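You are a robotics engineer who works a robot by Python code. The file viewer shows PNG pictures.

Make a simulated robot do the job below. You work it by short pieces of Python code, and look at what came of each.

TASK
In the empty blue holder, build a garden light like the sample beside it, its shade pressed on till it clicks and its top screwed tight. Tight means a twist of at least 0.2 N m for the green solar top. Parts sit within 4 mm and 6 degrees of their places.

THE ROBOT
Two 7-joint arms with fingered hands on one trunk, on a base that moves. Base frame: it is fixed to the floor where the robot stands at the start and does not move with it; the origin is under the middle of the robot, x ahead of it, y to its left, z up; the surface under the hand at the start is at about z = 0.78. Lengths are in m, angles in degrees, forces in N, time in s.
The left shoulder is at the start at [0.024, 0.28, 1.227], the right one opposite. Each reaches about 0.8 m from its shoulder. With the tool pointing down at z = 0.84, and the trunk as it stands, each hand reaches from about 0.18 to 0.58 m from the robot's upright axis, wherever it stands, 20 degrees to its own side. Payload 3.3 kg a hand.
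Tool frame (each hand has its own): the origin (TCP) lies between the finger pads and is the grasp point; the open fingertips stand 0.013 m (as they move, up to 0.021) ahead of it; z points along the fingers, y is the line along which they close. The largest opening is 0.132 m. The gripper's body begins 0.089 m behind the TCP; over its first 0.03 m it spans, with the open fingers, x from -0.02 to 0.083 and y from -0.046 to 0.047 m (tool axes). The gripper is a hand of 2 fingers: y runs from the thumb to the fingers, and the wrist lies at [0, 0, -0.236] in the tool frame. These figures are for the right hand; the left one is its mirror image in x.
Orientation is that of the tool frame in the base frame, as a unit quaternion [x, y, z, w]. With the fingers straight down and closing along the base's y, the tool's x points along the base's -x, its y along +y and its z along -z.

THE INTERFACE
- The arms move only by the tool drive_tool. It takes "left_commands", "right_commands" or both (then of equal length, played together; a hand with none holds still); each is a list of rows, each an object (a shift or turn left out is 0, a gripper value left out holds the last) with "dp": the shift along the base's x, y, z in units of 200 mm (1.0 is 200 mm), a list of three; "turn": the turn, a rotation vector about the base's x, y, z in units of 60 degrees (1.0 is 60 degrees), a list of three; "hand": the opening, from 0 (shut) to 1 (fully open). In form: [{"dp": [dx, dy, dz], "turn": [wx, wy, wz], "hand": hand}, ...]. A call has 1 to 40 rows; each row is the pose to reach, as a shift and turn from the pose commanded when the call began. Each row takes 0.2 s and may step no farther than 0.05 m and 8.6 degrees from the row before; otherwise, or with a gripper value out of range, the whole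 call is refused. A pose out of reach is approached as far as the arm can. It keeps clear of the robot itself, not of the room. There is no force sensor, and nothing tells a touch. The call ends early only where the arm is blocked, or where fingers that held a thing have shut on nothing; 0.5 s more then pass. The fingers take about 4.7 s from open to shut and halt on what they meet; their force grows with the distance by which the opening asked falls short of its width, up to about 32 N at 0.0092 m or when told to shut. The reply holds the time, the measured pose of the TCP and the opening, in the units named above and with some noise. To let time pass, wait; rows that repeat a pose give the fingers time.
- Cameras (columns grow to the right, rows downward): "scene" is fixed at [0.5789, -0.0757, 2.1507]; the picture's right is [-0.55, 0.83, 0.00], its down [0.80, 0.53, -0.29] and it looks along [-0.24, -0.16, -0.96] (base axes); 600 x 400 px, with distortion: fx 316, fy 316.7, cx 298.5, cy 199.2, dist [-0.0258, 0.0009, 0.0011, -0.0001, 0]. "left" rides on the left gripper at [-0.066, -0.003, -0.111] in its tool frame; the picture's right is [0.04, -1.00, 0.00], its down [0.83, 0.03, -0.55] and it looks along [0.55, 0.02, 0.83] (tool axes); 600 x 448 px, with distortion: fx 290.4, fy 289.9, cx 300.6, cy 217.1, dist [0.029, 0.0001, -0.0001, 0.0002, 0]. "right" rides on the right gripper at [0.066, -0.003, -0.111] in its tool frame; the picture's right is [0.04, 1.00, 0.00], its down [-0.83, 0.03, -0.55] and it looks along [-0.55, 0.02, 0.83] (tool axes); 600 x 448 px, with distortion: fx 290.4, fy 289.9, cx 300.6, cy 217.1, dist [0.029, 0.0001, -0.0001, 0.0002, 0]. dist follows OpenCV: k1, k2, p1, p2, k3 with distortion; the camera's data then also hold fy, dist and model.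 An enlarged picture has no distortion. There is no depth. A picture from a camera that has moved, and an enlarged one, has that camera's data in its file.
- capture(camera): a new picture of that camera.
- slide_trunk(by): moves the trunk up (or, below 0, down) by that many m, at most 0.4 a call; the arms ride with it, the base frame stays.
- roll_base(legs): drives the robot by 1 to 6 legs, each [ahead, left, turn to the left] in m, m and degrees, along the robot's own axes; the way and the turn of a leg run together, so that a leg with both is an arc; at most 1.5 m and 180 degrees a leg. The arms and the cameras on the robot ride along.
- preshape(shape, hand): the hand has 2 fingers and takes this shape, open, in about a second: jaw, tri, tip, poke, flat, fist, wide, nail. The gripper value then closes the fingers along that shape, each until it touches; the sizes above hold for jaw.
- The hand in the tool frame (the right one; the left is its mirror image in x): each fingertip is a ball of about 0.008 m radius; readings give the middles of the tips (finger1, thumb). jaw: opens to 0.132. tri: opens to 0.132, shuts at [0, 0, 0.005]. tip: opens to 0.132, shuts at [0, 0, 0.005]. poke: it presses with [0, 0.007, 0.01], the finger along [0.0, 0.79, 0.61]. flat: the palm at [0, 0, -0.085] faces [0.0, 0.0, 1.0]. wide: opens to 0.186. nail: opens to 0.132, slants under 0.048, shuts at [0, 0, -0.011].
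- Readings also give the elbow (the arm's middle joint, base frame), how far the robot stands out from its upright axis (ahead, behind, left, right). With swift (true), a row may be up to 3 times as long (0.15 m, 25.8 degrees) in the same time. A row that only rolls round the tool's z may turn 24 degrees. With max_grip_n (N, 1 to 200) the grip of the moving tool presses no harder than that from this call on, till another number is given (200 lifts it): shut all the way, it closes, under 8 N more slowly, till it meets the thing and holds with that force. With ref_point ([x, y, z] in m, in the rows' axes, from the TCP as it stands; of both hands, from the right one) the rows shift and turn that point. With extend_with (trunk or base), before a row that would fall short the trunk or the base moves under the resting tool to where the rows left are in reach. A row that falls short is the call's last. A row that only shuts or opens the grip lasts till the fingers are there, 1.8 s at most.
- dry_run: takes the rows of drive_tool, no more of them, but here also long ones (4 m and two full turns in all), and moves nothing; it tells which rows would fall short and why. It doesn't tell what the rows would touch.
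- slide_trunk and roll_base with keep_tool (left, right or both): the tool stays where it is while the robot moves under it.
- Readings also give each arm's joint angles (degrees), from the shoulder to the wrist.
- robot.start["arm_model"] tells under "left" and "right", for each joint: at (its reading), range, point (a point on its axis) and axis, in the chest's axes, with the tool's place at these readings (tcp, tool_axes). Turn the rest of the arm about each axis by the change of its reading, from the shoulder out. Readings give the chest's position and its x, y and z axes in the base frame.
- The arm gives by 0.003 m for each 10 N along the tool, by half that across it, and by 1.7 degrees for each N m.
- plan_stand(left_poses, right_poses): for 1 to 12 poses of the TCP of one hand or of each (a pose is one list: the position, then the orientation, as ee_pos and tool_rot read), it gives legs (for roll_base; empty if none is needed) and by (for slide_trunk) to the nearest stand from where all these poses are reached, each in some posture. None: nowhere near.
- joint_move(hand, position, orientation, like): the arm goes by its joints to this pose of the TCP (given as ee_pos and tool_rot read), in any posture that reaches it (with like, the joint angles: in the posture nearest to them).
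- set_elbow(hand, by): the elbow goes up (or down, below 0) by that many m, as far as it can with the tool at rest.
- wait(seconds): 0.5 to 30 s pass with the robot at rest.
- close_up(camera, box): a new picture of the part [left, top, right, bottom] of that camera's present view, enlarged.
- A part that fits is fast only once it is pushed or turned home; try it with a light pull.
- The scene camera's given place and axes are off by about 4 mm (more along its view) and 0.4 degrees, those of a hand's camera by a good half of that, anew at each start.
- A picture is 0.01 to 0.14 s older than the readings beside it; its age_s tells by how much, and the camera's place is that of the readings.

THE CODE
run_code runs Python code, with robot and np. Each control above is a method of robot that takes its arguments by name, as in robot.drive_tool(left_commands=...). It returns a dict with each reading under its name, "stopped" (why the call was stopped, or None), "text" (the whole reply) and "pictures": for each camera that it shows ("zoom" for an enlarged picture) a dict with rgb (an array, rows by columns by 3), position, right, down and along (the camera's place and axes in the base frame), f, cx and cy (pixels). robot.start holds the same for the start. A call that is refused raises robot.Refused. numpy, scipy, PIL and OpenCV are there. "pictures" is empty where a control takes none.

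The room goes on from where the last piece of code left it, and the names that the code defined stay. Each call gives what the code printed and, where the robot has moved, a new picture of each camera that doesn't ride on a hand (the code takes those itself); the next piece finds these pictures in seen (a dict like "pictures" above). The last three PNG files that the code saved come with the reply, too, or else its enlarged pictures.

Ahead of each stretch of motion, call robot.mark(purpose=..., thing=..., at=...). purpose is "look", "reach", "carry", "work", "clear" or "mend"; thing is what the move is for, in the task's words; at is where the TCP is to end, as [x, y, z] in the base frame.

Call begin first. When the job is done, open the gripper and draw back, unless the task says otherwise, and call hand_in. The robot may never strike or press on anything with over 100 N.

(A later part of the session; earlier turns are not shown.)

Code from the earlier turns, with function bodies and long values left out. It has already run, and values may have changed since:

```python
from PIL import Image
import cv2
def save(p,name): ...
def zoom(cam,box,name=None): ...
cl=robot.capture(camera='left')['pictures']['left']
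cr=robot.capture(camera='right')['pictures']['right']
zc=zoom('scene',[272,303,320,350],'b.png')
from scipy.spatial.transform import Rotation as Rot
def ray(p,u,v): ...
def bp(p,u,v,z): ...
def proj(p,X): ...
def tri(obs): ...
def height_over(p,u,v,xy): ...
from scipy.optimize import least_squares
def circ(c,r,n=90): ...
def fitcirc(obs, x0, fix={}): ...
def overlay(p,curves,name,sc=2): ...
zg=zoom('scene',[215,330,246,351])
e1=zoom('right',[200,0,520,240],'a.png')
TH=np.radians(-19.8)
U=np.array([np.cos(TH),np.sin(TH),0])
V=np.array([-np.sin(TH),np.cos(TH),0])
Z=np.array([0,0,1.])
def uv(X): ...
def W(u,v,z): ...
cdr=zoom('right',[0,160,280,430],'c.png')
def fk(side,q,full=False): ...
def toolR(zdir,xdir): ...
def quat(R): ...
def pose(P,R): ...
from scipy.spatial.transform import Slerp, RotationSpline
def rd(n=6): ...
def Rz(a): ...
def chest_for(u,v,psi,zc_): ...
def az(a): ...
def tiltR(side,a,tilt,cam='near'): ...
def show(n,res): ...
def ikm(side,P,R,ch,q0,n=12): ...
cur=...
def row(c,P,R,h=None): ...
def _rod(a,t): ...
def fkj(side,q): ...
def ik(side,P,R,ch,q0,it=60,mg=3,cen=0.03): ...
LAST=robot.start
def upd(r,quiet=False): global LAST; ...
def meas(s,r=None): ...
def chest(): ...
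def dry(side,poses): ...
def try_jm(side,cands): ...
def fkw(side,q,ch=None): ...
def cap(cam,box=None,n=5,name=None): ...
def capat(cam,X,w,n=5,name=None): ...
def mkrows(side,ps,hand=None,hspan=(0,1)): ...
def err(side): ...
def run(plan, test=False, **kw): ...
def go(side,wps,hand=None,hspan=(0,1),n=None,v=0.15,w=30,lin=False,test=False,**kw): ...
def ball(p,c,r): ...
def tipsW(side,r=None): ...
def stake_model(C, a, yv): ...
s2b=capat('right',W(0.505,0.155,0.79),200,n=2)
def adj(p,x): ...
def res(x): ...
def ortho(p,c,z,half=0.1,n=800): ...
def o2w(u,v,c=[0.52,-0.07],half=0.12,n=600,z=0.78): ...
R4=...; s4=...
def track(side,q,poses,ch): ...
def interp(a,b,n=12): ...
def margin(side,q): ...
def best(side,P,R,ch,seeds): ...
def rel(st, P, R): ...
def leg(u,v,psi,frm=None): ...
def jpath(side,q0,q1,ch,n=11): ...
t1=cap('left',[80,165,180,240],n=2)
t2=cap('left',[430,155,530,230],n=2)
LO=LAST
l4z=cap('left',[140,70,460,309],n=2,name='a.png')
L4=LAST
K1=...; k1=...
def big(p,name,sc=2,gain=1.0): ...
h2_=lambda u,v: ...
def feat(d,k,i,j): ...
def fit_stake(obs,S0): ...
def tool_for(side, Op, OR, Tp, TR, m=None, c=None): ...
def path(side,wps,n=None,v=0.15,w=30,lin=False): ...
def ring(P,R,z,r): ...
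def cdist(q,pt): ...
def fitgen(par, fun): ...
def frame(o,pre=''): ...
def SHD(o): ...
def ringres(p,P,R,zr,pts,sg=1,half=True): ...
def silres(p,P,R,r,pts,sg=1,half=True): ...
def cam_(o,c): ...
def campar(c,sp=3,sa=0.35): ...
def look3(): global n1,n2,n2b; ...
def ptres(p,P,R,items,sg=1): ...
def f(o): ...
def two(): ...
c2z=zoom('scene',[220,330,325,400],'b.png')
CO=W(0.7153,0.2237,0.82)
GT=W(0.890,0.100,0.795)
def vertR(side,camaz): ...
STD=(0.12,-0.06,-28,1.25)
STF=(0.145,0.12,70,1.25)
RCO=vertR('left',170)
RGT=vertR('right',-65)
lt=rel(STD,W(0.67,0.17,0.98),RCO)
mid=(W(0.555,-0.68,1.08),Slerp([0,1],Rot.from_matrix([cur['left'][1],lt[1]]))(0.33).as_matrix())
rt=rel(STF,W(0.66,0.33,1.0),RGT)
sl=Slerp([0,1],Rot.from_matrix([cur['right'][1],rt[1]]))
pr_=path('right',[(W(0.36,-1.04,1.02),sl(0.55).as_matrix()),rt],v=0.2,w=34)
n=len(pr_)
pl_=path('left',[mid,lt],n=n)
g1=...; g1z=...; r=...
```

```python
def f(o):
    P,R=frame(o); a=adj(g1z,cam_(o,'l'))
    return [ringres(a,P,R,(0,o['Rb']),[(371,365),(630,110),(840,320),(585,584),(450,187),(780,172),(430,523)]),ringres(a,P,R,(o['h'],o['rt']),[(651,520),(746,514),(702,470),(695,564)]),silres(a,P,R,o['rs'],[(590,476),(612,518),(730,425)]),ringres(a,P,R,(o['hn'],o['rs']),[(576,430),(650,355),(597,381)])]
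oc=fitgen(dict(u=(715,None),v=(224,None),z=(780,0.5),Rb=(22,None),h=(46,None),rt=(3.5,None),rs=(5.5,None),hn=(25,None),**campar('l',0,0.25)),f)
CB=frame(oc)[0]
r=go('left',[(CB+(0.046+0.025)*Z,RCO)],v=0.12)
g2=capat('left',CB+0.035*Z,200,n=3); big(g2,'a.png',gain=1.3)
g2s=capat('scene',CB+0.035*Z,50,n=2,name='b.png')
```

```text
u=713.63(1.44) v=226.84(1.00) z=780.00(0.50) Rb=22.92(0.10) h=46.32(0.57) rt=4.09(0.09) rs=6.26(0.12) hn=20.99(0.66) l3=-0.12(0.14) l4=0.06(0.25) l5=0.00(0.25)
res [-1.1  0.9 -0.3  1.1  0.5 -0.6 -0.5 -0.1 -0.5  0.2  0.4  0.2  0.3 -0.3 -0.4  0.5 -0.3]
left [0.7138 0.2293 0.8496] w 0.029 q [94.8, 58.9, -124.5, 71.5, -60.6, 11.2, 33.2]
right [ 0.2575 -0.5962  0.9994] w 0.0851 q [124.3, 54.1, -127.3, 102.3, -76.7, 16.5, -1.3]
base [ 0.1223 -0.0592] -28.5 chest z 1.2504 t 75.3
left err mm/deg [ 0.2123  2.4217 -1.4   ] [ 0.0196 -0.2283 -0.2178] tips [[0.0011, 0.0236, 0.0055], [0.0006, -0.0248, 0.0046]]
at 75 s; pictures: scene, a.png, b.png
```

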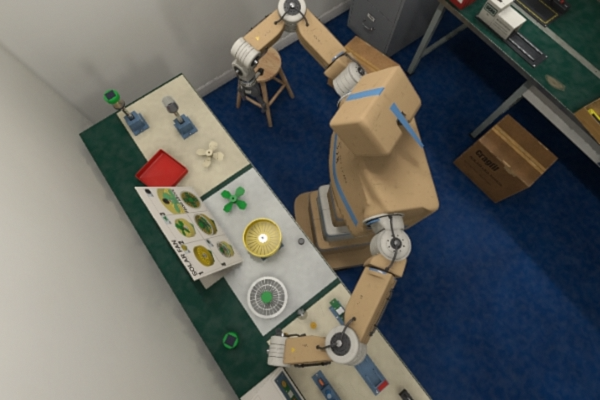

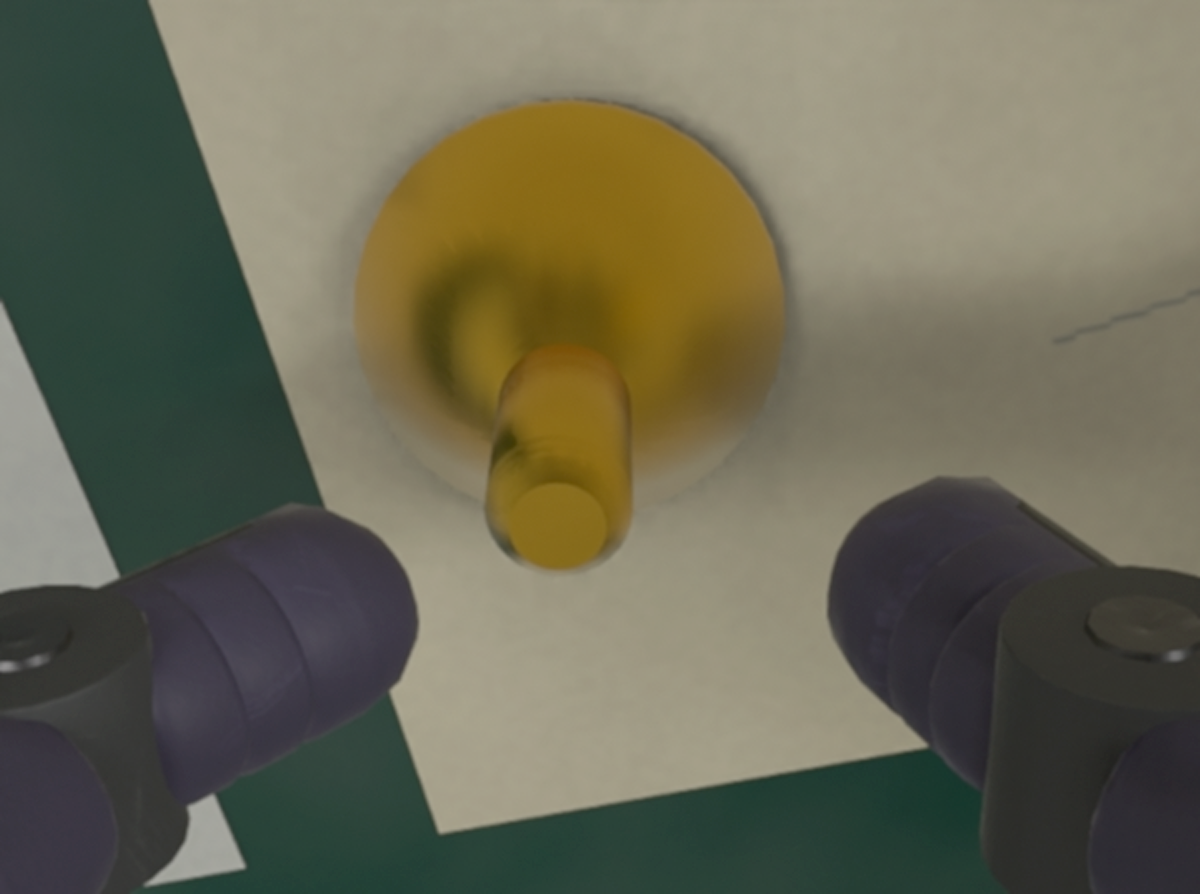

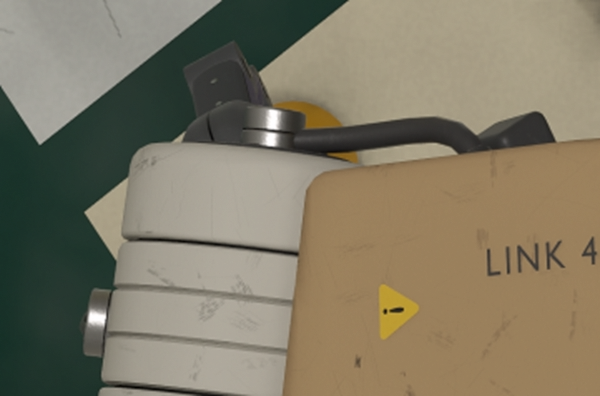

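```python
def ballres(p,c,pts,r=8,sg=1):
    out=[]
    for t in pts:
        o_,d=ray(p,*h2_(*t)); w=c-o_; out.append((np.linalg.norm(w-d*(w@d))*1000-r)/sg)
    return out
mL=meas('left'); tw=tipsW('left'); two_=tipsW('left',LO); RO=meas('left',LO)[1]
def f(o):
    P,R=frame(o); t=np.array([o['tx'],o['ty'],o['tz']])
    a=adj(g1z,cam_(o,'l')+np.r_[mL[1]@t,0,0,0]); b=adj(g2,cam_(o,'m')+np.r_[mL[1]@t,0,0,0]); b0=adj(g2,np.r_[mL[1]@t,0,0,0])
    ta=adj(t1,np.r_[RO@t,0,0,0]); tb=adj(t2,np.r_[RO@t,0,0,0])
    return [ringres(a,P,R,(0,o['Rb']),[(371,365),(630,110),(840,320),(585,584),(450,187),(780,172),(430,523)]),ringres(a,P,R,(o['h'],o['rt']),[(651,520),(746,514),(702,470),(695,564)]),silres(a,P,R,o['rs'],[(590,476),(612,518),(730,425)]),ringres(a,P,R,(o['hn'],o['rs']),[(576,430),(650,355),(597,381)]),
     ringres(b,P,R,(0,o['Rb']),[(354,300),(570,99),(785,310),(420,157),(720,155),(720,465)]),ringres(b,P,R,(o['h'],o['rt']),[(508,525),(607,527),(558,483),(557,570)]),silres(b,P,R,o['rs'],[(496,420),(486,500),(631,420),(633,500)]),ringres(b,P,R,(o['hn'],o['rs']),[(566,341)]),
     ballres(b0,tw[0],[(418,620),(400,563),(392,686)],sg=0.7),ballres(b0,tw[1],[(828,600),(845,540),(856,672)],sg=0.7),
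     ballres(ta,two_[0],[(894,460),(800,312)],sg=0.7),ballres(tb,two_[1],[(286,450),(380,290)],sg=0.7)]
oc=fitgen(dict(u=(715,None),v=(224,None),z=(780.5,1),Rb=(22,None),h=(46,None),rt=(3.5,None),rs=(5.5,None),hn=(25,None),tx=(0,2.5),ty=(0,2.5),tz=(0,2.5),**campar('l',0.7,0.25),**campar('m',0,0.25)),f)
CB=frame(oc)[0]; print('tips mid',uv(np.mean(tw,0)),'tcp',uv(mL[0]))
LT=np.array([oc['tx'],oc['ty'],oc['tz']])
print(fitcirc([(c2z,[(336,47),(398,46),(367,13),(367,81)]),(zc,[(156,300),(249,299),(203,248),(202,351)])],[0.748,-0.033,0.78,0.02],{2:0.78}))
```

```text
u=713.61(0.94) v=224.15(0.55) z=782.60(0.89) Rb=22.64(0.12) h=46.50(0.45) rt=4.04(0.07) rs=6.19(0.09) hn=21.16(0.48) tx=1.86(0.68) ty=-0.86(0.27) tz=2.89(0.69) l0=-0.08(0.60) l1=-0.90(0.59) l2=1.08(0.63) l3=-0.31(0.12) l4=0.27(0.14) l5=-0.22(0.23) m3=0.02(0.17) m4=0.27(0.19) m5=0.11(0.24)
res [-1.5 -0.  -0.9  1.  -0.3 -1.4 -0.5 -0.2 -0.7  1.  -0.7 -0.1 -0.2 -0.3 -0.5  0.6 -0.3  0.2  0.8 -0.7  0.   2.   2.   0.9 -0.2 -0.7  0.6  0.6  0.2
 -0.1  0.1 -0.   0.4  0.4 -0.2  1.5  1.5  1.   1.4  0.9 -0.8 -0.6]
tips mid [0.7148 0.2297 0.8446] tcp [0.7138 0.2293 0.8496]
(array([ 0.7482, -0.0318,  0.78  ,  0.0225]), np.float64(0.5244362518818241))
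at 75 s; pictures: none, as the robot has not moved
```

```python
P=cur['left'][0]+W(-0.0007,-0.0042,-0.0225)
robot.mark(purpose='reach',thing='gold reflector cone',at=P.tolist())
r=go('left',[(P,RCO)],hand=0.022,n=6)
g3=cap('left',[225,110,385,230],n=3); big(g3,'a.png',gain=1.3)
def lcam(p,r=None): return adj(p,np.r_[meas('left',r)[1]@LT,0,0,0])
overlay(lcam(g3),[ball(lcam(g3),t,0.008) for t in tipsW('left')]+[circ(CB,0.0226),circ(CB+0.0465*Z,0.004)],'b.png')
```

```text
left [0.7118 0.224  0.8279] w 0.0215 q [90.6, 57.2, -123.9, 69.6, -57.3, 10.9, 34.0]
right [ 0.2575 -0.5963  0.9993] w 0.0851 q [124.2, 54.1, -127.3, 102.3, -76.7, 16.5, -1.3]
base [ 0.1223 -0.0592] -28.5 chest z 1.2504 t 77.0
left err mm/deg [-1.1124  1.3225 -0.6   ] [ 0.0196 -0.2283 -0.2178] tips [[0.0003, 0.0189, 0.0051], [0.0003, -0.0194, 0.0053]]
at 77 s; pictures: scene, a.png, b.png
```

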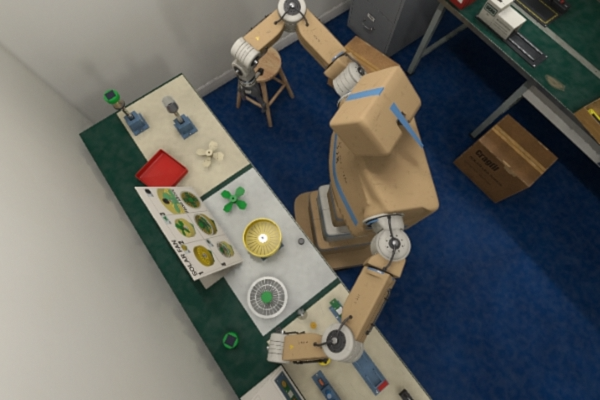

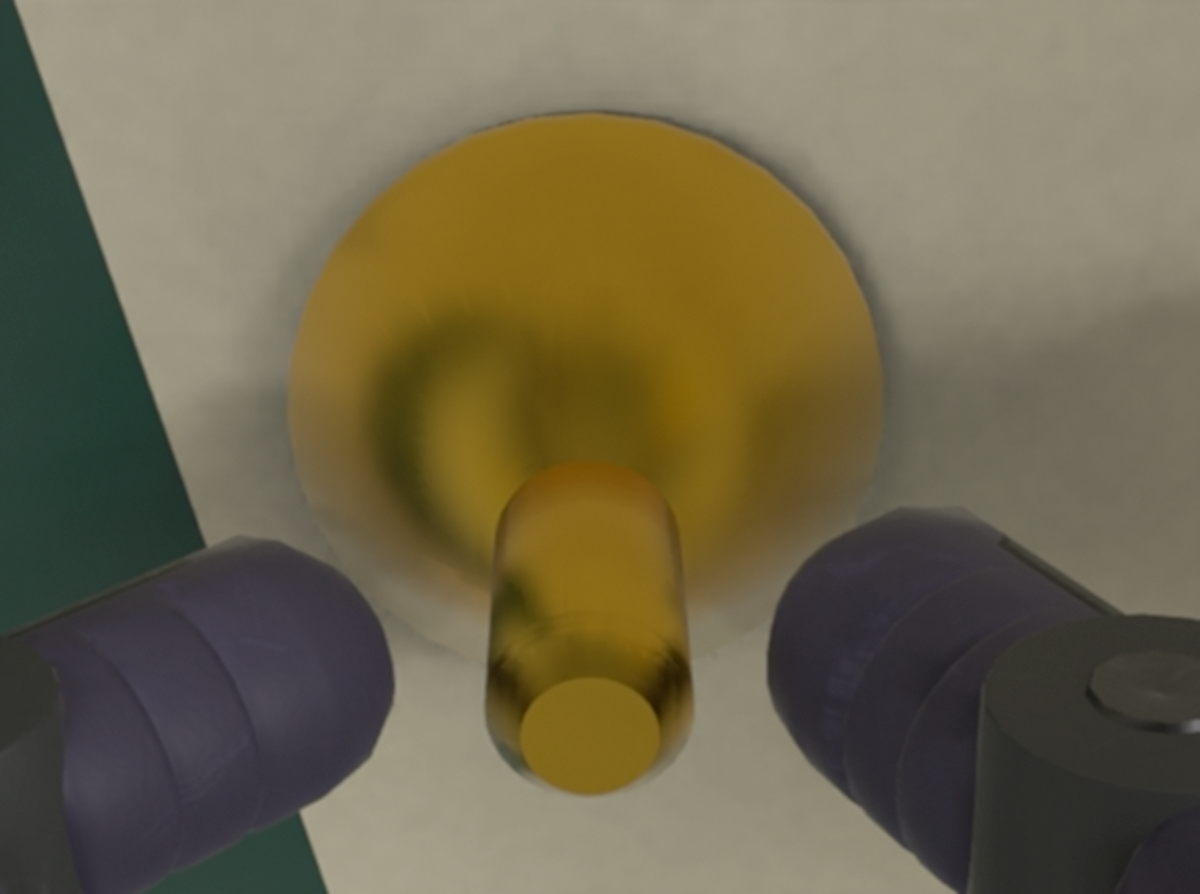

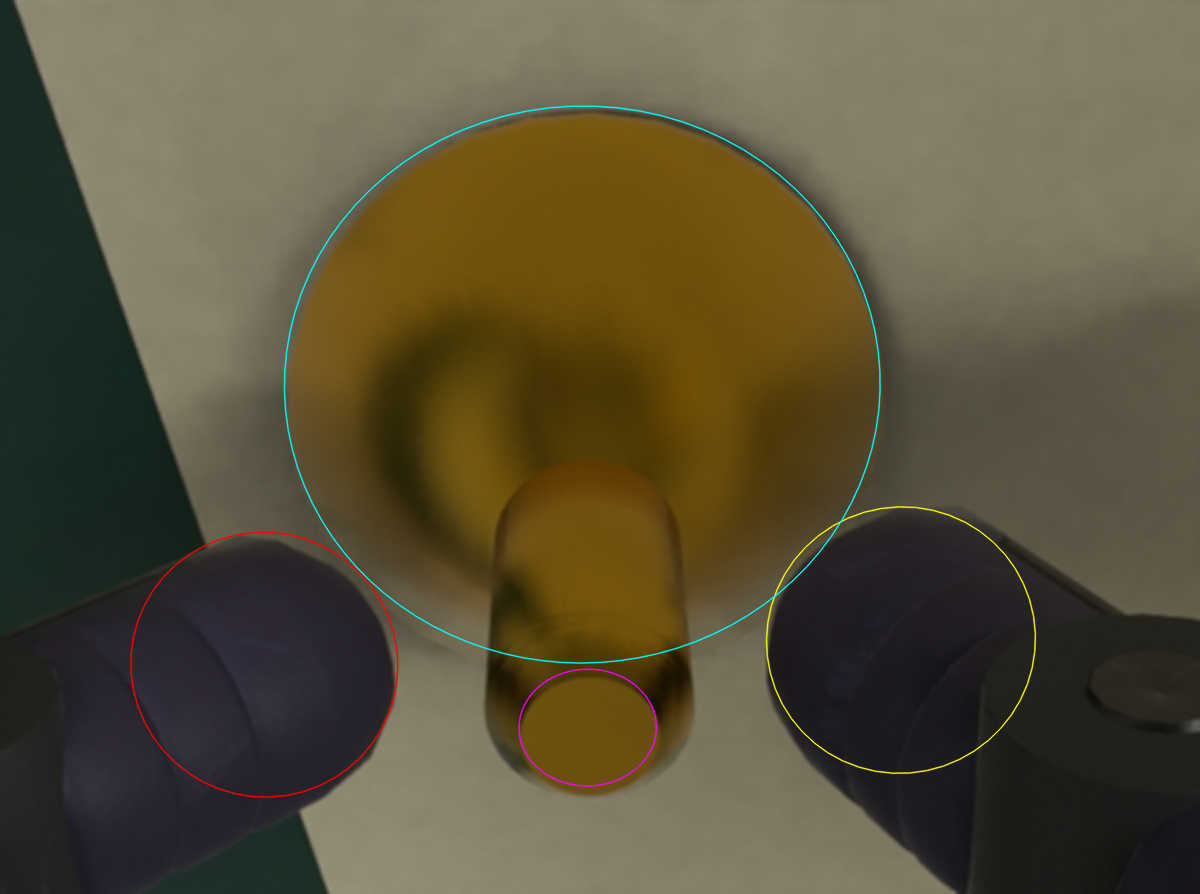

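```python
P=cur['left'][0]+0.0012*az(-10)+0.0005*V
r=go('left',[(P,RCO)],hand=0.017,n=2)
g4=cap('left',[225,110,385,230],n=2)
r=run({'left':([cur['left']],0.0)},max_grip_n=12)
g5=cap('left',[225,110,385,230],n=2)
Image.fromarray(np.hstack([g4['rgb'],g5['rgb']])).save('a.png')
```

```text
left [0.7129 0.2244 0.8279] w 0.0174 q [90.6, 57.1, -124.0, 69.1, -57.3, 11.2, 33.7]
right [ 0.2576 -0.5963  0.9992] w 0.0851 q [124.2, 54.1, -127.3, 102.3, -76.7, 16.5, -1.3]
base [ 0.1223 -0.0592] -28.5 chest z 1.2504 t 77.9
left err mm/deg [-1.1651  1.4374 -0.6   ] [ 0.0196 -0.2283 -0.2178] tips [[0.0004, 0.0141, 0.0036], [0.0002, -0.0163, 0.0041]]
left [0.7129 0.2244 0.8278] w 0.0078 q [90.6, 57.1, -124.0, 69.1, -57.3, 11.2, 33.7]
right [ 0.2576 -0.5963  0.9993] w 0.0851 q [124.2, 54.1, -127.3, 102.3, -76.7, 16.5, -1.3]
base [ 0.1223 -0.0592] -28.5 chest z 1.2504 t 79.3
left err mm/deg [-1.1651  1.4374 -0.7   ] [ 0.0196 -0.2283 -0.2178] tips [[0.0002, 0.0109, 0.0051], [-0.0001, -0.0119, 0.0042]]
at 79 s; pictures: scene, a.png
```

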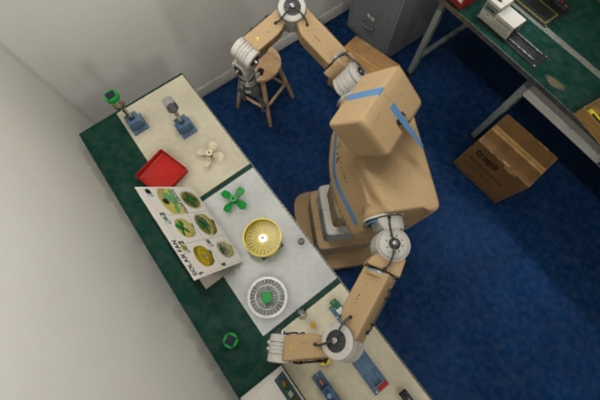

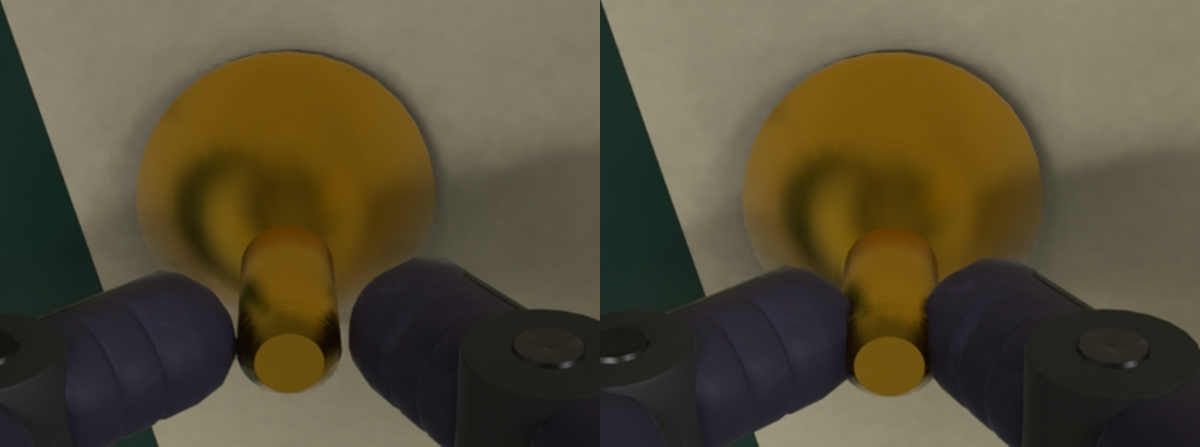

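```python
STE=(0.13,-0.62,-35,1.25); AX=W(0.5395,-0.8235,0)
RCI=vertR('left',125)
lc=rel(STE,AX+1.08*Z,RCI); print(uv(lc[0]))
robot.mark(purpose='carry',thing='gold reflector cone',at=(AX+1.02*Z).tolist())
P=cur['left'][0]
r=go('left',[(P+0.06*Z,RCO),lc],v=0.16)
g6=cap('left',[225,110,385,230],n=2)
Image.fromarray(np.hstack([g5['rgb'],g6['rgb']])).save('a.png')
def sweep(wps):
    b=LAST['robot x, y, heading']; s=np.r_[uv(b[:2])[:2],b[2]-np.degrees(TH)]; out=[];legs=[]
    for w_ in wps:
        lg=leg(*w_,frm=s); legs.append(lg); s=s.copy()
        for i in range(20):
            a=np.radians(s[2]+lg[2]/40); s+=np.array([np.cos(a)*lg[0]-np.sin(a)*lg[1],np.sin(a)*lg[0]+np.cos(a)*lg[1],lg[2]])/20
            a=np.radians(s[2]); d=Rz(-s[2])@np.array([-0.004-s[0],-0.995-s[1],0])
            out.append([*s,s[0]+0.18*abs(np.cos(a))+0.165*abs(np.sin(a))+0.1,np.linalg.norm(np.maximum(np.abs(d[:2])-[0.18,0.165],0))-0.1])
    out=np.array(out); print('max extent',out[out[:,3].argmax()],'stool',out[:,4].min(),'max u',out[:,0].max()); return legs
sweep([(0.10,0.06,30),(0.145,0.12,70)]); sweep([(0.105,0.09,45),(0.145,0.12,70)]); sweep([(0.095,0.05,15),(0.14,0.11,70)])
```

```text
[ 0.5522 -0.215   1.0804]
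left [ 0.5504 -0.2133  1.0807] w 0.0076 q [123.3, -10.7, -123.2, 59.9, -72.0, 46.7, 48.6]
right [ 0.2566 -0.5981  0.9993] w 0.0851 q [124.5, 54.0, -127.2, 102.6, -76.9, 16.7, -1.0]
base [ 0.1222 -0.0592] -28.5 chest z 1.2485 t 84.8
left err mm/deg [-1.7977  1.7412  0.3   ] [-0.111   0.0284  0.0619] tips [[0.0002, 0.0109, 0.0051], [-0.0001, -0.0119, 0.0042]]
max extent [ 0.1342  0.0956 56.      0.4716  0.7668] stool 0.6481294342169911 max u 0.14500228483414448
max extent [ 0.1344  0.1092 62.5     0.4639  0.7915] stool 0.6517258178569653 max u 0.14500079334395896
max extent [ 0.1312  0.0843 50.75    0.4728  0.7487] stool 0.6454812188209939 max u 0.1400043198267274
at 85 s; pictures: scene, a.png
```

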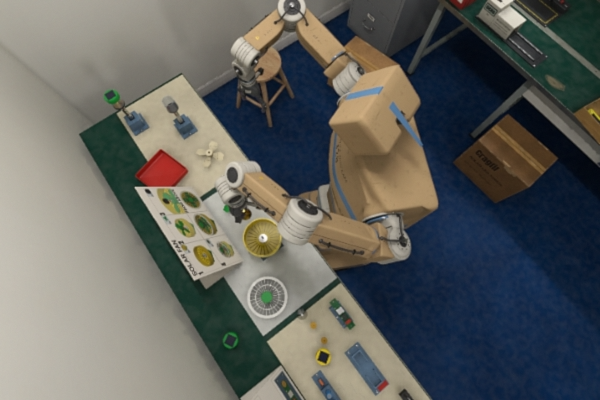

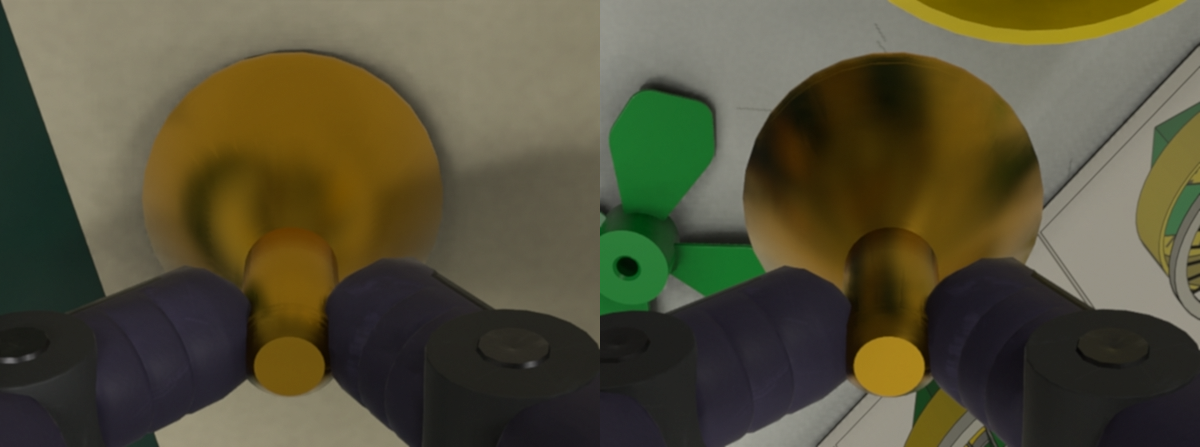

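```python
legs=sweep([(0.103,0.09,45),(0.143,0.12,70)])
robot.mark(purpose='reach',thing='green solar top',at=GT.tolist())
r=upd(robot.roll_base(legs=legs))
for s_ in cur: cur[s_]=meas(s_)
print(dry('right',[(GT+0.07*Z,RGT),(GT,RGT)]))
t0=cap('right',n=1,name='a.png')
```

```text
max extent [ 0.1324  0.1092 62.5     0.4619  0.791 ] stool 0.6517581829268042 max u 0.14300079335075896
left [0.2179 0.57   1.0802] w 0.0076 q [123.4, -10.8, -123.2, 59.9, -72.1, 46.8, 48.6]
right [0.6497 0.3463 0.9989] w 0.0851 q [124.5, 54.0, -127.2, 102.5, -76.9, 16.7, -1.0]
base [0.1385 0.1239] 71.3 chest z 1.2495 t 90.1
every row is in reach
at 90 s; pictures: scene, a.png
```

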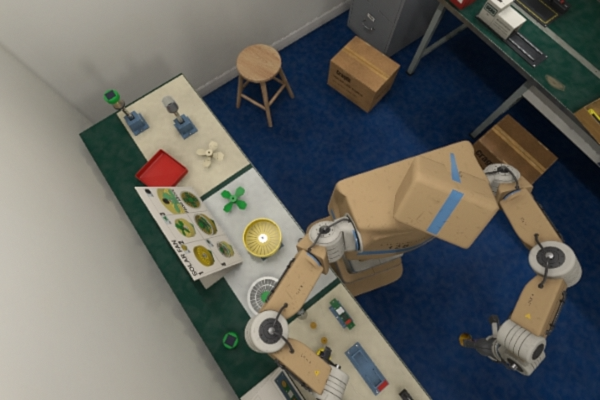

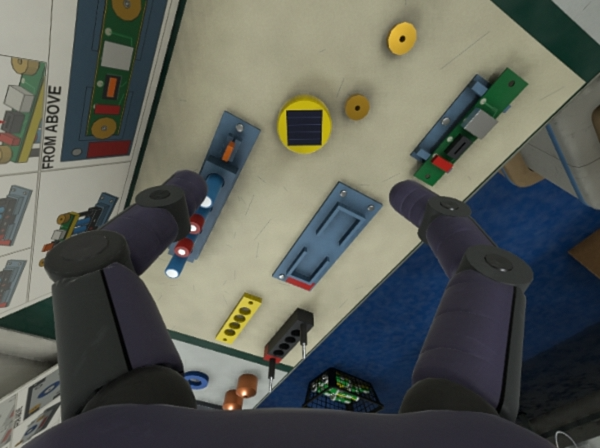

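```python
RGT=vertR('right',-57)
print(dry('right',[(W(0.77,0.17,0.94),RGT),(GT+0.06*Z,RGT),(GT-0.002*Z+0.005*U,RGT)]))
r=go('right',[(W(0.77,0.17,0.94),vertR('right',-60)),(GT+0.06*Z-0.002*U,RGT)],v=0.17)
if r:
    t1_=cap('right',n=1,name='b.png'); tz=capat('right',GT+0.01*Z,280,n=2); big(tz,'a.png',gain=1.6)
```

```text
right hand would fall short: row 1, 2 (row 1: joint 3, 5 at its end (1 is at the shoulder); short by 0.052 m and 1.0 degrees; another posture of the arm reaches the last pose; with extend_with the robot looks for a place from which the rows are in reach)
DRY: ['right hand would fall short: row 6, 7, 8, 9, 10, 11 (row 6: joint 3, 5 at its end (1 is at the shoulder); short by 0.032 m and 1.0 degrees; another posture of the arm reaches the last pose; with extend_with the robot looks for a place from which the rows are in reach)'] 13
at 90 s; pictures: scene
```

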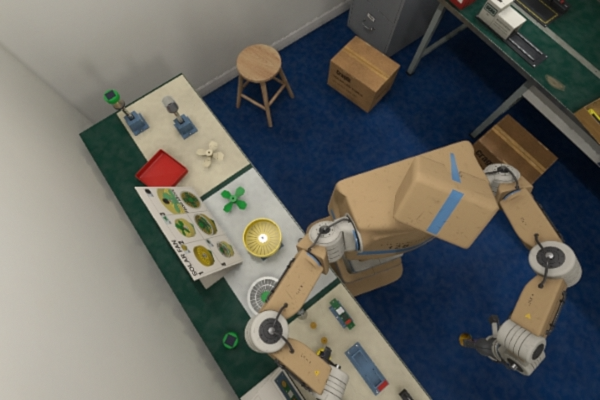

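```python
wp=[(W(0.785,0.23,0.92),vertR('right',-61)),(GT+0.06*Z,RGT)]
t=dry('right',path('right',wp,v=0.17)+[(GT-0.002*Z+0.004*U,RGT),(GT+0.05*Z,RGT),wp[0],cur['right']]); print(t)
if 'every' in t:
    r=go('right',wp,v=0.17)
    t1_=cap('right',n=1,name='b.png'); tz=capat('right',GT+0.01*Z,280,n=2); big(tz,'a.png',gain=1.6)
```

```text
every row is in reach
left [0.2174 0.5689 1.081 ] w 0.0076 q [123.4, -10.6, -123.3, 59.9, -72.1, 46.9, 48.4]
right [0.8869 0.1017 0.8548] w 0.0851 q [96.2, 82.0, -128.5, 53.3, -62.6, 19.6, -75.5]
base [0.1385 0.1238] 71.2 chest z 1.247 t 93.7
right err mm/deg [-3.129   1.7311 -0.2   ] [ 0.1086 -0.0365  0.0351] tips [[-0.0004, 0.0506, 0.0046], [0.0, -0.0506, 0.0054]]
at 94 s; pictures: scene, b.png, a.png
```

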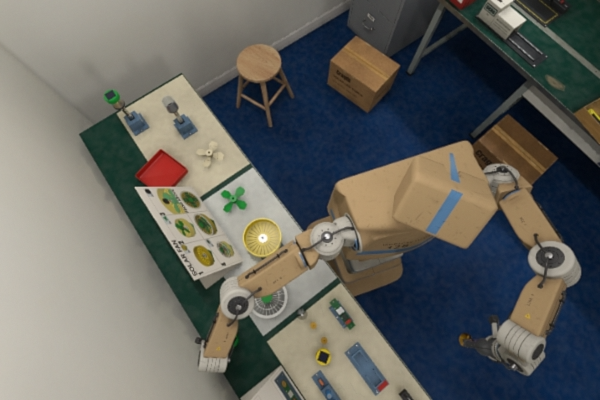

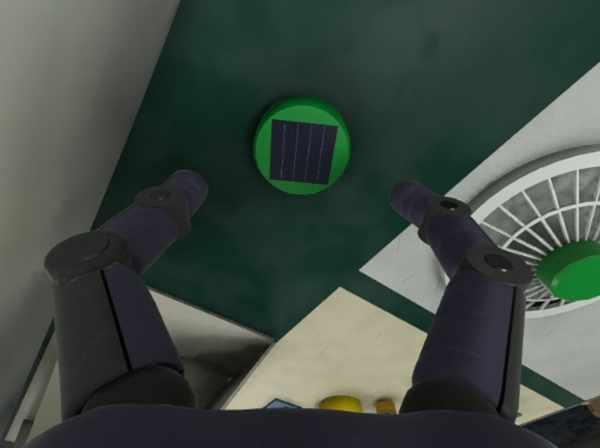

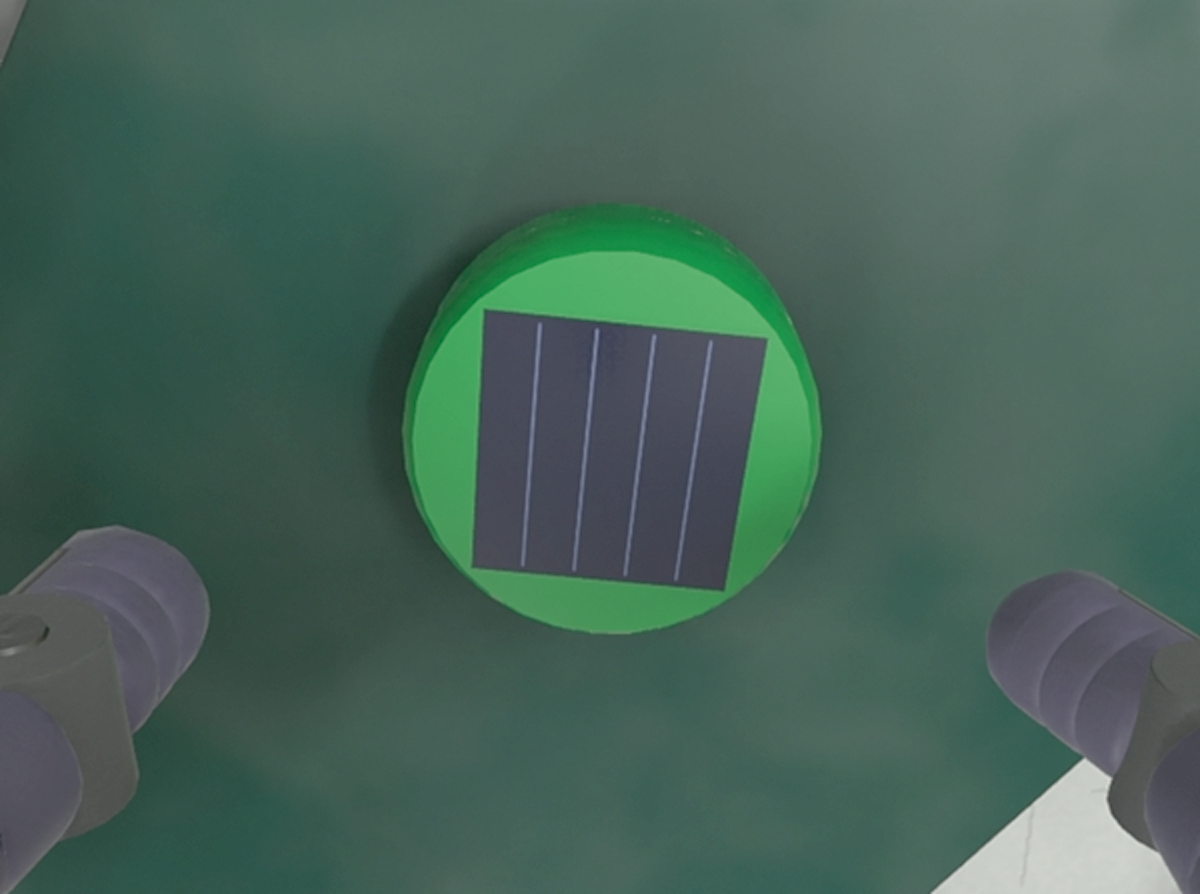

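```python
mR=meas('right'); tw=tipsW('right')
def campose(p,side='right'):
    # tool pose belonging to a picture
    Cw=np.stack([p['right'],p['down'],p['along']],1); R=Cw@CT[side][1].T; return p['position']-R@CT[side][0],R
CT={}
for s_,p_ in [('right',tz),('left',cap('left',n=1))]:
    m=meas(s_); CT[s_]=(m[1].T@(p_['position']-m[0]),m[1].T@np.stack([p_['right'],p_['down'],p_['along']],1))
print(CT['right'][0],CT['left'][0])
P2,R2=campose(s2b); tw2=[P2+R2@np.array(t) for t in [[0,0.027,0.005],[0,-0.0319,0.005]]]
P3,R3=campose(e1); tw3=[P3+R3@np.array(t) for t in [[0,0.0738,0.005],[0,-0.0742,0.005]]]
pc=np.array([bp(zg,*q,0.8015) for q in [(267,92),(398,155),(333,302),(200,238)]]); print('panel side',[np.linalg.norm(pc[i]-pc[i-1]) for i in range(4)],uv(pc.mean(0)))
print('left cam says',uv(bp(adj(g1,cam_(oc,'l')+np.r_[RCO@LT,0,0,0]),289,277,0.8025)))
def f(o):
    P,R=frame(o); t=np.array([o['tx'],o['ty'],o['tz']]); hp=o['hp']
    a=adj(tz,cam_(o,'m')+np.r_[mR[1]@t,0,0,0]); a0=adj(tz,np.r_[mR[1]@t,0,0,0]); b=adj(s2b,np.r_[R2@t,0,0,0]); c=adj(e1,np.r_[R3@t,0,0,0]); d=adj(cdr,np.r_[R3@t,0,0,0])
    return ptres(a,P,R,[((hp,-hp,0),(484,309)),((-hp,-hp,0),(768,338)),((-hp,hp,0),(725,591)),((hp,hp,0),(472,567))])+[ringres(a,P,R,(-0.3,o['Rt']),[(411,440),(812,440),(620,250),(610,633)]),ringres(a,P,R,(-2.3,o['Rc']),[(402,435),(822,432)]),ringres(a,P,R,(-o['H'],o['Rc']),[(620,202),(520,229),(720,235)]),
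      ballres(a0,tw[1],[(210,610),(195,566),(190,658)],sg=0.7),ballres(a0,tw[0],[(986,648),(1003,600),(1003,690)],sg=0.7),
      ballres(b,tw2[1],[(293,270),(268,195),(262,335)],sg=0.7),ballres(b,tw2[0],[(850,290),(878,218),(875,358)],sg=0.7),
      ballres(c,tw3[0],[(892,745)],sg=0.7),ballres(d,tw3[1],[(548,92)],sg=0.7),[(o['z']-o['H']-780)/1.2]]
ot=fitgen(dict(u=(888.7,2),v=(100.6,2),z=(802,None),c=(30,None),hp=(18.9,0.1),Rt=(28,None),Rc=(30,None),H=(22,1),tx=(0,2.5),ty=(0,2.5),tz=(0,2.5),**campar('m',0,0.2)),f)
RTc=np.array([ot['tx'],ot['ty'],ot['tz']]); print(uv(mR[0]))
```

```text
[ 0.0642 -0.0031 -0.1119] [-0.0662 -0.0018 -0.1109]
panel side [np.float64(0.03792436474000091), np.float64(0.03804043004375669), np.float64(0.03779915469510616), np.float64(0.03831045646422367)] [0.8877 0.1004 0.8015]
left cam says [0.8854 0.1011 0.8025]
u=886.38(0.68) v=100.73(0.72) z=801.57(1.02) c=29.50(0.37) hp=18.88(0.09) Rt=28.05(0.21) Rc=29.61(0.25) H=21.72(0.77) tx=1.38(0.46) ty=1.06(0.22) tz=-2.28(0.64) m3=-0.02(0.18) m4=-0.09(0.19) m5=-0.02(0.20)
res [-0.1 -0.1  0.   0.1 -0.2  0.1 -0.   0.4  0.4 -0.2 -0.1 -0.1  0.3  0.2  0.6 -1.2  0.2 -0.1  0.1 -0.4  0.3  0.7 -0.4 -0.2 -0.4  0.  -0.7 -0.8 -0.
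  0.6  0.  -0.1]
[0.8869 0.1017 0.8548]
at 94 s; pictures: none, as the robot has not moved
```

```python
for s_,p_ in [('right',cr),('left',cl)]:
    m=meas(s_,robot.start); CT[s_]=(m[1].T@(p_['position']-m[0]),m[1].T@np.stack([p_['right'],p_['down'],p_['along']],1))
print(CT['right'][0],CT['left'][0])
def tipsP(p,side,ys,z=0.005):
    P,R=campose(p,side); return [P+R@np.array([0,y,z]) for y in ys]
mR=campose(tz); tw=tipsP(tz,'right',[0.0506,-0.0506]); P2,R2=campose(s2b); tw2=tipsP(s2b,'right',[0.0273,-0.0321]); P3,R3=campose(e1); tw3=tipsP(e1,'right',[0.0738,-0.0742])
ot=fitgen(dict(u=(887,2),v=(100.6,2),z=(802,None),c=(30,None),hp=(18.95,0.1),Rt=(28,None),Rc=(30,None),H=(22,1),tx=(0,2.5),ty=(0,2.5),tz=(0,2.5),**campar('m',0,0.2)),f)
RTc=np.array([ot['tx'],ot['ty'],ot['tz']]); print(uv(mR[0]),uv(cur['right'][0]))
def fL(o):
    t=np.array([o['tx'],o['ty'],o['tz']]); out=[]
    for p,ys,A_,B_ in [(g2,[0.0225,-0.0235],[(418,620),(400,563),(392,686)],[(828,600),(845,540),(856,672)]),(g3,[0.0186,-0.0192],[(395,680),(365,592),(362,765)],[(767,660),(800,562),(800,750)]),(t1,[0.0738,-0.0745],[(894,460),(800,312)],[]),(t2,[0.0738,-0.0745],[],[(286,450),(380,290)])]:
        tw_=tipsP(p,'left',ys); a=adj(p,np.r_[campose(p,'left')[1]@t,0,0,0]); out+=[ballres(a,tw_[0],A_,sg=0.5),ballres(a,tw_[1],B_,sg=0.5)]
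    return out
ol=fitgen(dict(tx=(0,2.5),ty=(0,2.5),tz=(0,2.5)),fL); LT=np.array([ol['tx'],ol['ty'],ol['tz']])
for p_ in [g2,g3,g5]: print(uv(campose(p_,'left')[0]))
```

```text
[ 0.0655 -0.002  -0.1117] [-0.0667 -0.0048 -0.1121]
u=886.62(0.68) v=102.04(0.73) z=801.44(1.02) c=29.51(0.37) hp=18.93(0.09) Rt=28.11(0.21) Rc=29.68(0.25) H=21.68(0.77) tx=0.57(0.46) ty=-0.10(0.22) tz=-2.49(0.64) m3=-0.03(0.18) m4=-0.02(0.19) m5=0.01(0.20)
res [-0.1 -0.2  0.1  0.  -0.1  0.1 -0.   0.4  0.5 -0.3 -0.1 -0.1  0.3  0.1  0.6 -1.2  0.2  0.   0.3 -0.4  0.1  0.3 -0.3  0.1 -0.2  0.3 -0.4 -0.3  0.
  0.4 -0.1 -0.2]
[0.8873 0.1032 0.8548] [0.89  0.1   0.855]
tx=2.20(0.43) ty=2.58(0.15) tz=5.55(0.53)
res [-0.3 -0.4 -0.6 -0.4 -0.5 -0.1 -0.2  0.  -0.3 -0.5 -0.   0.1 -0.1  0.1 -0.2 -0.3]
[0.7126 0.2258 0.8493]
[0.7115 0.2203 0.8273]
[0.7115 0.2232 0.8268]
at 94 s; pictures: none, as the robot has not moved
```

```python
def ctrot(side,pairs): return Rot.from_matrix([meas(side,r_)[1].T@np.stack([p['right'],p['down'],p['along']],1) for p,r_ in pairs])
rr=ctrot('right',[(cr,robot.start),(s4,R4),(k1,K1),(tz,LAST)]); rl=ctrot('left',[(cl,robot.start),(t1,LO),(l4z,L4),(cap('left',n=1),LAST)])
print(np.degrees((rr*rr.mean().inv()).magnitude()),np.degrees((rl*rl.mean().inv()).magnitude())); print(rr.mean().as_matrix().T,rl.mean().as_matrix().T)
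CT={'right':(np.array([0.066,-0.0027,-0.111]),rr.mean().as_matrix()),'left':(np.array([-0.066,-0.0027,-0.111]),rl.mean().as_matrix())}
mR=campose(tz); tw=tipsP(tz,'right',[0.0506,-0.0506]); P2,R2=campose(s2b); tw2=tipsP(s2b,'right',[0.0273,-0.0321]); P3,R3=campose(e1); tw3=tipsP(e1,'right',[0.0738,-0.0742])
ot=fitgen(dict(u=(887,2),v=(100.6,2),z=(802,None),c=(30,None),hp=(18.95,0.1),Rt=(28,None),Rc=(30,None),H=(22,1),tx=(0,2.5),ty=(0,2.5),tz=(0,2.5),**campar('m',0,0.2)),f)
RTc=np.array([ot['tx'],ot['ty'],ot['tz']]); print(uv(mR[0]),uv(cur['right'][0]))
ol=fitgen(dict(tx=(0,2.5),ty=(0,2.5),tz=(0,2.5)),fL); LT=np.array([ol['tx'],ol['ty'],ol['tz']])
def cal(p,side): return adj(p,np.r_[campose(p,side)[1]@(RTc if side=='right' else LT),0,0,0])
dG=frame(ot)[0]-mR[0]; print(uv(dG))
```

```text
[0.1821 0.0907 0.1707 0.095 ] [0.1129 0.1166 0.1805 0.1572]
[[ 0.0411  0.9992 -0.0006]
 [-0.8324  0.0339 -0.5531]
 [-0.5526  0.0232  0.8331]] [[ 0.0417 -0.9991  0.0005]
 [ 0.8326  0.0345 -0.5528]
 [ 0.5523  0.0234  0.8333]]
u=885.78(0.69) v=102.25(0.73) z=801.88(1.02) c=29.51(0.37) hp=18.94(0.09) Rt=28.14(0.21) Rc=29.71(0.25) H=21.84(0.77) tx=-0.08(0.46) ty=0.54(0.22) tz=-3.19(0.64) m3=-0.06(0.18) m4=-0.05(0.19) m5=-0.00(0.20)
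res [-0.  -0.1  0.   0.1 -0.2  0.  -0.   0.4  0.5 -0.2 -0.2 -0.1  0.3  0.1  0.6 -1.2  0.2  0.   0.5 -0.6  0.1  0.2 -0.2  0.  -0.1  0.1 -0.3 -0.3  0.1
  0.5 -0.   0. ]
[0.8864 0.1034 0.8556] [0.89  0.1   0.855]
tx=1.47(0.43) ty=0.30(0.15) tz=4.56(0.53)
res [-0.2 -0.4 -0.5 -0.4 -0.4 -0.1 -0.2 -0.  -0.2 -0.5 -0.   0.1 -0.1 -0.  -0.  -0.1]
[-0.0006 -0.0012 -0.0537]
at 94 s; pictures: none, as the robot has not moved
```

```python
P=cur['right'][0]+dG-0.0045*Z
robot.mark(purpose='reach',thing='green solar top',at=P.tolist())
r=go('right',[(P,RGT)],hand=0.072,n=6)
TB=[150,100,450,324]
def panel(p):
    im=p['rgb'].astype(float); g=(im[...,1]>1.45*im[...,0])&(im[...,1]>1.45*im[...,2])&(im[...,1]>45)
    n_,lab,st,ce=cv2.connectedComponentsWithStats(cv2.morphologyEx(g.astype(np.uint8),cv2.MORPH_CLOSE,np.ones((5,5),np.uint8))); k=1+st[1:,4].argmax()
    hull=cv2.convexHull(np.argwhere(lab==k)[:,::-1].astype(np.int32)); m=np.zeros(g.shape,np.uint8); cv2.fillConvexPoly(m,hull,1)
    m=cv2.morphologyEx((m.astype(bool)&(im[...,2]>0.8*im[...,1])).astype(np.uint8),cv2.MORPH_OPEN,np.ones((3,3),np.uint8))
    c=max(cv2.findContours(m,cv2.RETR_EXTERNAL,cv2.CHAIN_APPROX_NONE)[0],key=cv2.contourArea); q=cv2.approxPolyDP(cv2.convexHull(c),0.04*cv2.arcLength(c,True),True)[:,0].astype(float); c=c[:,0].astype(float)
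    assert len(q)==4,q
    L=[]
    for i in range(4):
        a,b=q[i],q[(i+1)%4]; e=(b-a)/np.linalg.norm(b-a); nn=np.array([-e[1],e[0]]); t=(c-a)@e/np.linalg.norm(b-a); s=c[(abs((c-a)@nn)<5)&(t>.1)&(t<.9)]
        mu=s.mean(0); nn=np.linalg.svd(s-mu)[2][1]; nn*=np.sign(nn@(mu-q.mean(0))); L.append((nn,nn@mu+0.5))
    return np.array([np.linalg.solve([L[i-1][0],L[i][0]],[L[i-1][1],L[i][1]]) for i in range(4)])
def cap_in_tool(p,side='right',flat=False):
    a=cal(p,side); P,R=campose(p,side); q=panel(p)
    rays=[ray(a,*t) for t in q]; o=R.T@(rays[0][0]-P)*1000; D=np.array([R.T@d for _,d in rays])
    X=o+D*((-5-o[2])/D[:,2])[:,None]; c=X.mean(0); an=np.degrees(np.arctan2(X[:,1]-c[1],X[:,0]-c[0])); k=np.round(((an-an[0])%360)/90)
    M=np.stack([np.cos(np.radians(90*k)),np.sin(np.radians(90*k)),0*k],1)*18.94*2**.5
    def res(x):
        Y=x[:3]+(Rot.from_rotvec(np.radians([x[3],x[4],0])).as_matrix()@Rz(x[5])@M.T).T-o
        return np.r_[(np.cross(Y,D)*4).ravel(),x[3:5]/(0.1 if flat else 10)]
    s=least_squares(res,np.r_[c,0,0,an[0]]); x=s.x.copy(); x[5]%=90; return x.round(2),np.abs(s.fun[:12]).max().round(2)
u1=cap('right',TB,n=2,name='a.png'); print(cap_in_tool(u1),cap_in_tool(u1,flat=True))
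```

```text
left [0.2174 0.569  1.081 ] w 0.0076 q [123.4, -10.6, -123.3, 59.9, -72.1, 46.9, 48.4]
right [0.8852 0.0992 0.7976] w 0.0723 q [77.2, 76.0, -128.6, 48.5, -44.4, 28.4, -65.4]
base [0.1385 0.1238] 71.2 chest z 1.247 t 95.9
right err mm/deg [-4.1642  0.3995  0.8475] [ 0.      0.     -0.1259] tips [[-0.0004, 0.0437, 0.0041], [0.0003, -0.0443, 0.0047]]
(array([-1.77, -0.64, -3.41,  1.08,  0.11, 48.84]), np.float64(0.44)) (array([-1.81, -0.69, -3.34,  0.01,  0.  , 48.57]), np.float64(0.86))
at 96 s; pictures: scene, a.png
```

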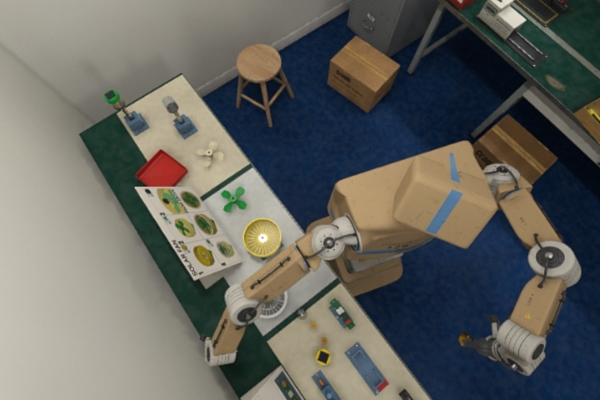

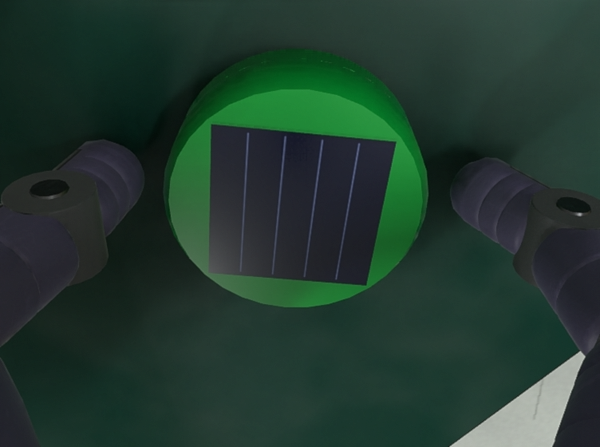

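```python
P=cur['right'][0]+RGT@np.array([-0.0017,-0.0003,0.0016])
r=go('right',[(P,RGT)],hand=0.065,n=2)
print(cap_in_tool(cap('right',TB,n=2)))
r=run({'right':([cur['right']],0.0)},max_grip_n=15)
u2=cap('right',TB,n=2,name='a.png'); print(cap_in_tool(u2))
```

```text
left [0.2174 0.5691 1.081 ] w 0.0076 q [123.4, -10.6, -123.3, 59.9, -72.1, 46.9, 48.4]
right [0.8861 0.1029 0.796 ] w 0.0621 q [76.5, 75.4, -128.4, 48.2, -43.9, 28.6, -64.8]
base [0.1385 0.1238] 71.2 chest z 1.247 t 96.8
right err mm/deg [-2.5981  2.5325  0.8475] [ 0.      0.     -0.1259] tips [[0.0003, 0.0377, 0.0049], [-0.0003, -0.04, 0.004]]
(array([-0.13, -1.17, -5.49,  1.16,  0.2 , 49.43]), np.float64(0.33))
left [0.2174 0.569  1.081 ] w 0.0076 q [123.4, -10.6, -123.3, 59.9, -72.1, 46.9, 48.4]
right [0.8862 0.1029 0.7959] w 0.054 q [76.5, 75.4, -128.4, 48.2, -43.9, 28.5, -64.8]
base [0.1385 0.1238] 71.2 chest z 1.2469 t 97.9
right err mm/deg [-2.4701  2.4723  0.7475] [ 0.      0.     -0.1259] tips [[0.0009, 0.0348, 0.0053], [0.0002, -0.0352, 0.0036]]
(array([ 0.02, -0.27, -6.06,  1.09,  0.12, 50.26]), np.float64(0.31))
at 98 s; pictures: scene, a.png
```

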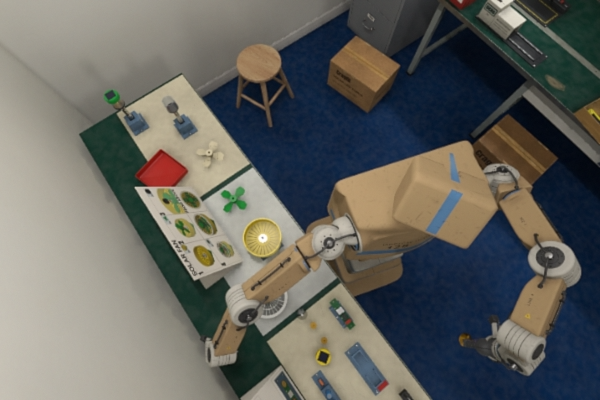

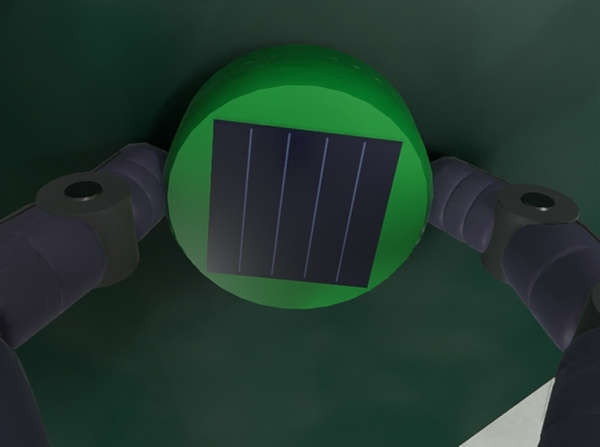

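```python
OBS=(AX-0.22*az(40)+1.07*Z,vertR('right',220))
rc=rel(STE,*OBS); print(uv(rc[0]))
P=cur['right'][0]; sl=Slerp([0,1],Rot.from_matrix([RGT,rc[1]]))
robot.mark(purpose='carry',thing='green solar top',at=(AX+1.02*Z).tolist())
r=go('right',[(P+0.05*Z-0.004*U,RGT),(W(0.785,0.23,0.92),sl(0.2).as_matrix()),(W(0.63,0.355,1.0),sl(0.55).as_matrix()),rc],v=0.19)
print(cap_in_tool(cap('right',TB,n=2)))
legs=sweep([(0.09,0.07,40),(0.085,-0.05,-35),STE[:3]]); legs=sweep([(0.085,0.0,20),STE[:3]]); legs=sweep([STE[:3]])
```

```text
[0.4025 0.4515 1.0669]
left [0.217  0.5693 1.081 ] w 0.0075 q [123.7, -11.0, -123.6, 59.9, -71.7, 47.2, 48.9]
right [0.3979 0.4519 1.0704] w 0.0538 q [127.0, 11.0, -115.6, 95.1, -68.8, 33.6, 7.8]
base [0.1385 0.1238] 71.2 chest z 1.2489 t 103.3
right err mm/deg [-4.6761  0.4024  3.5   ] [ 0.0279  0.2275 -0.1451] tips [[0.0009, 0.0348, 0.0053], [0.0002, -0.0352, 0.0036]]
(array([-0.17, -0.21, -5.66,  0.17,  0.19, 50.06]), np.float64(0.05))
max extent [  0.13    -0.62   -35.       0.4721   0.119 ] stool 0.11904125907941249 max u 0.13685948712132073
max extent [  0.1803  -0.4335 -18.5      0.5034   0.3259] stool 0.11899498558977628 max u 0.18494267808730577
max extent [ 0.3132 -0.1645 28.72    0.6503  0.5451] stool 0.11882138831882444 max u 0.32017414492359847
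at 103 s; pictures: scene, 427_zoom.png, 428_zoom.png
```

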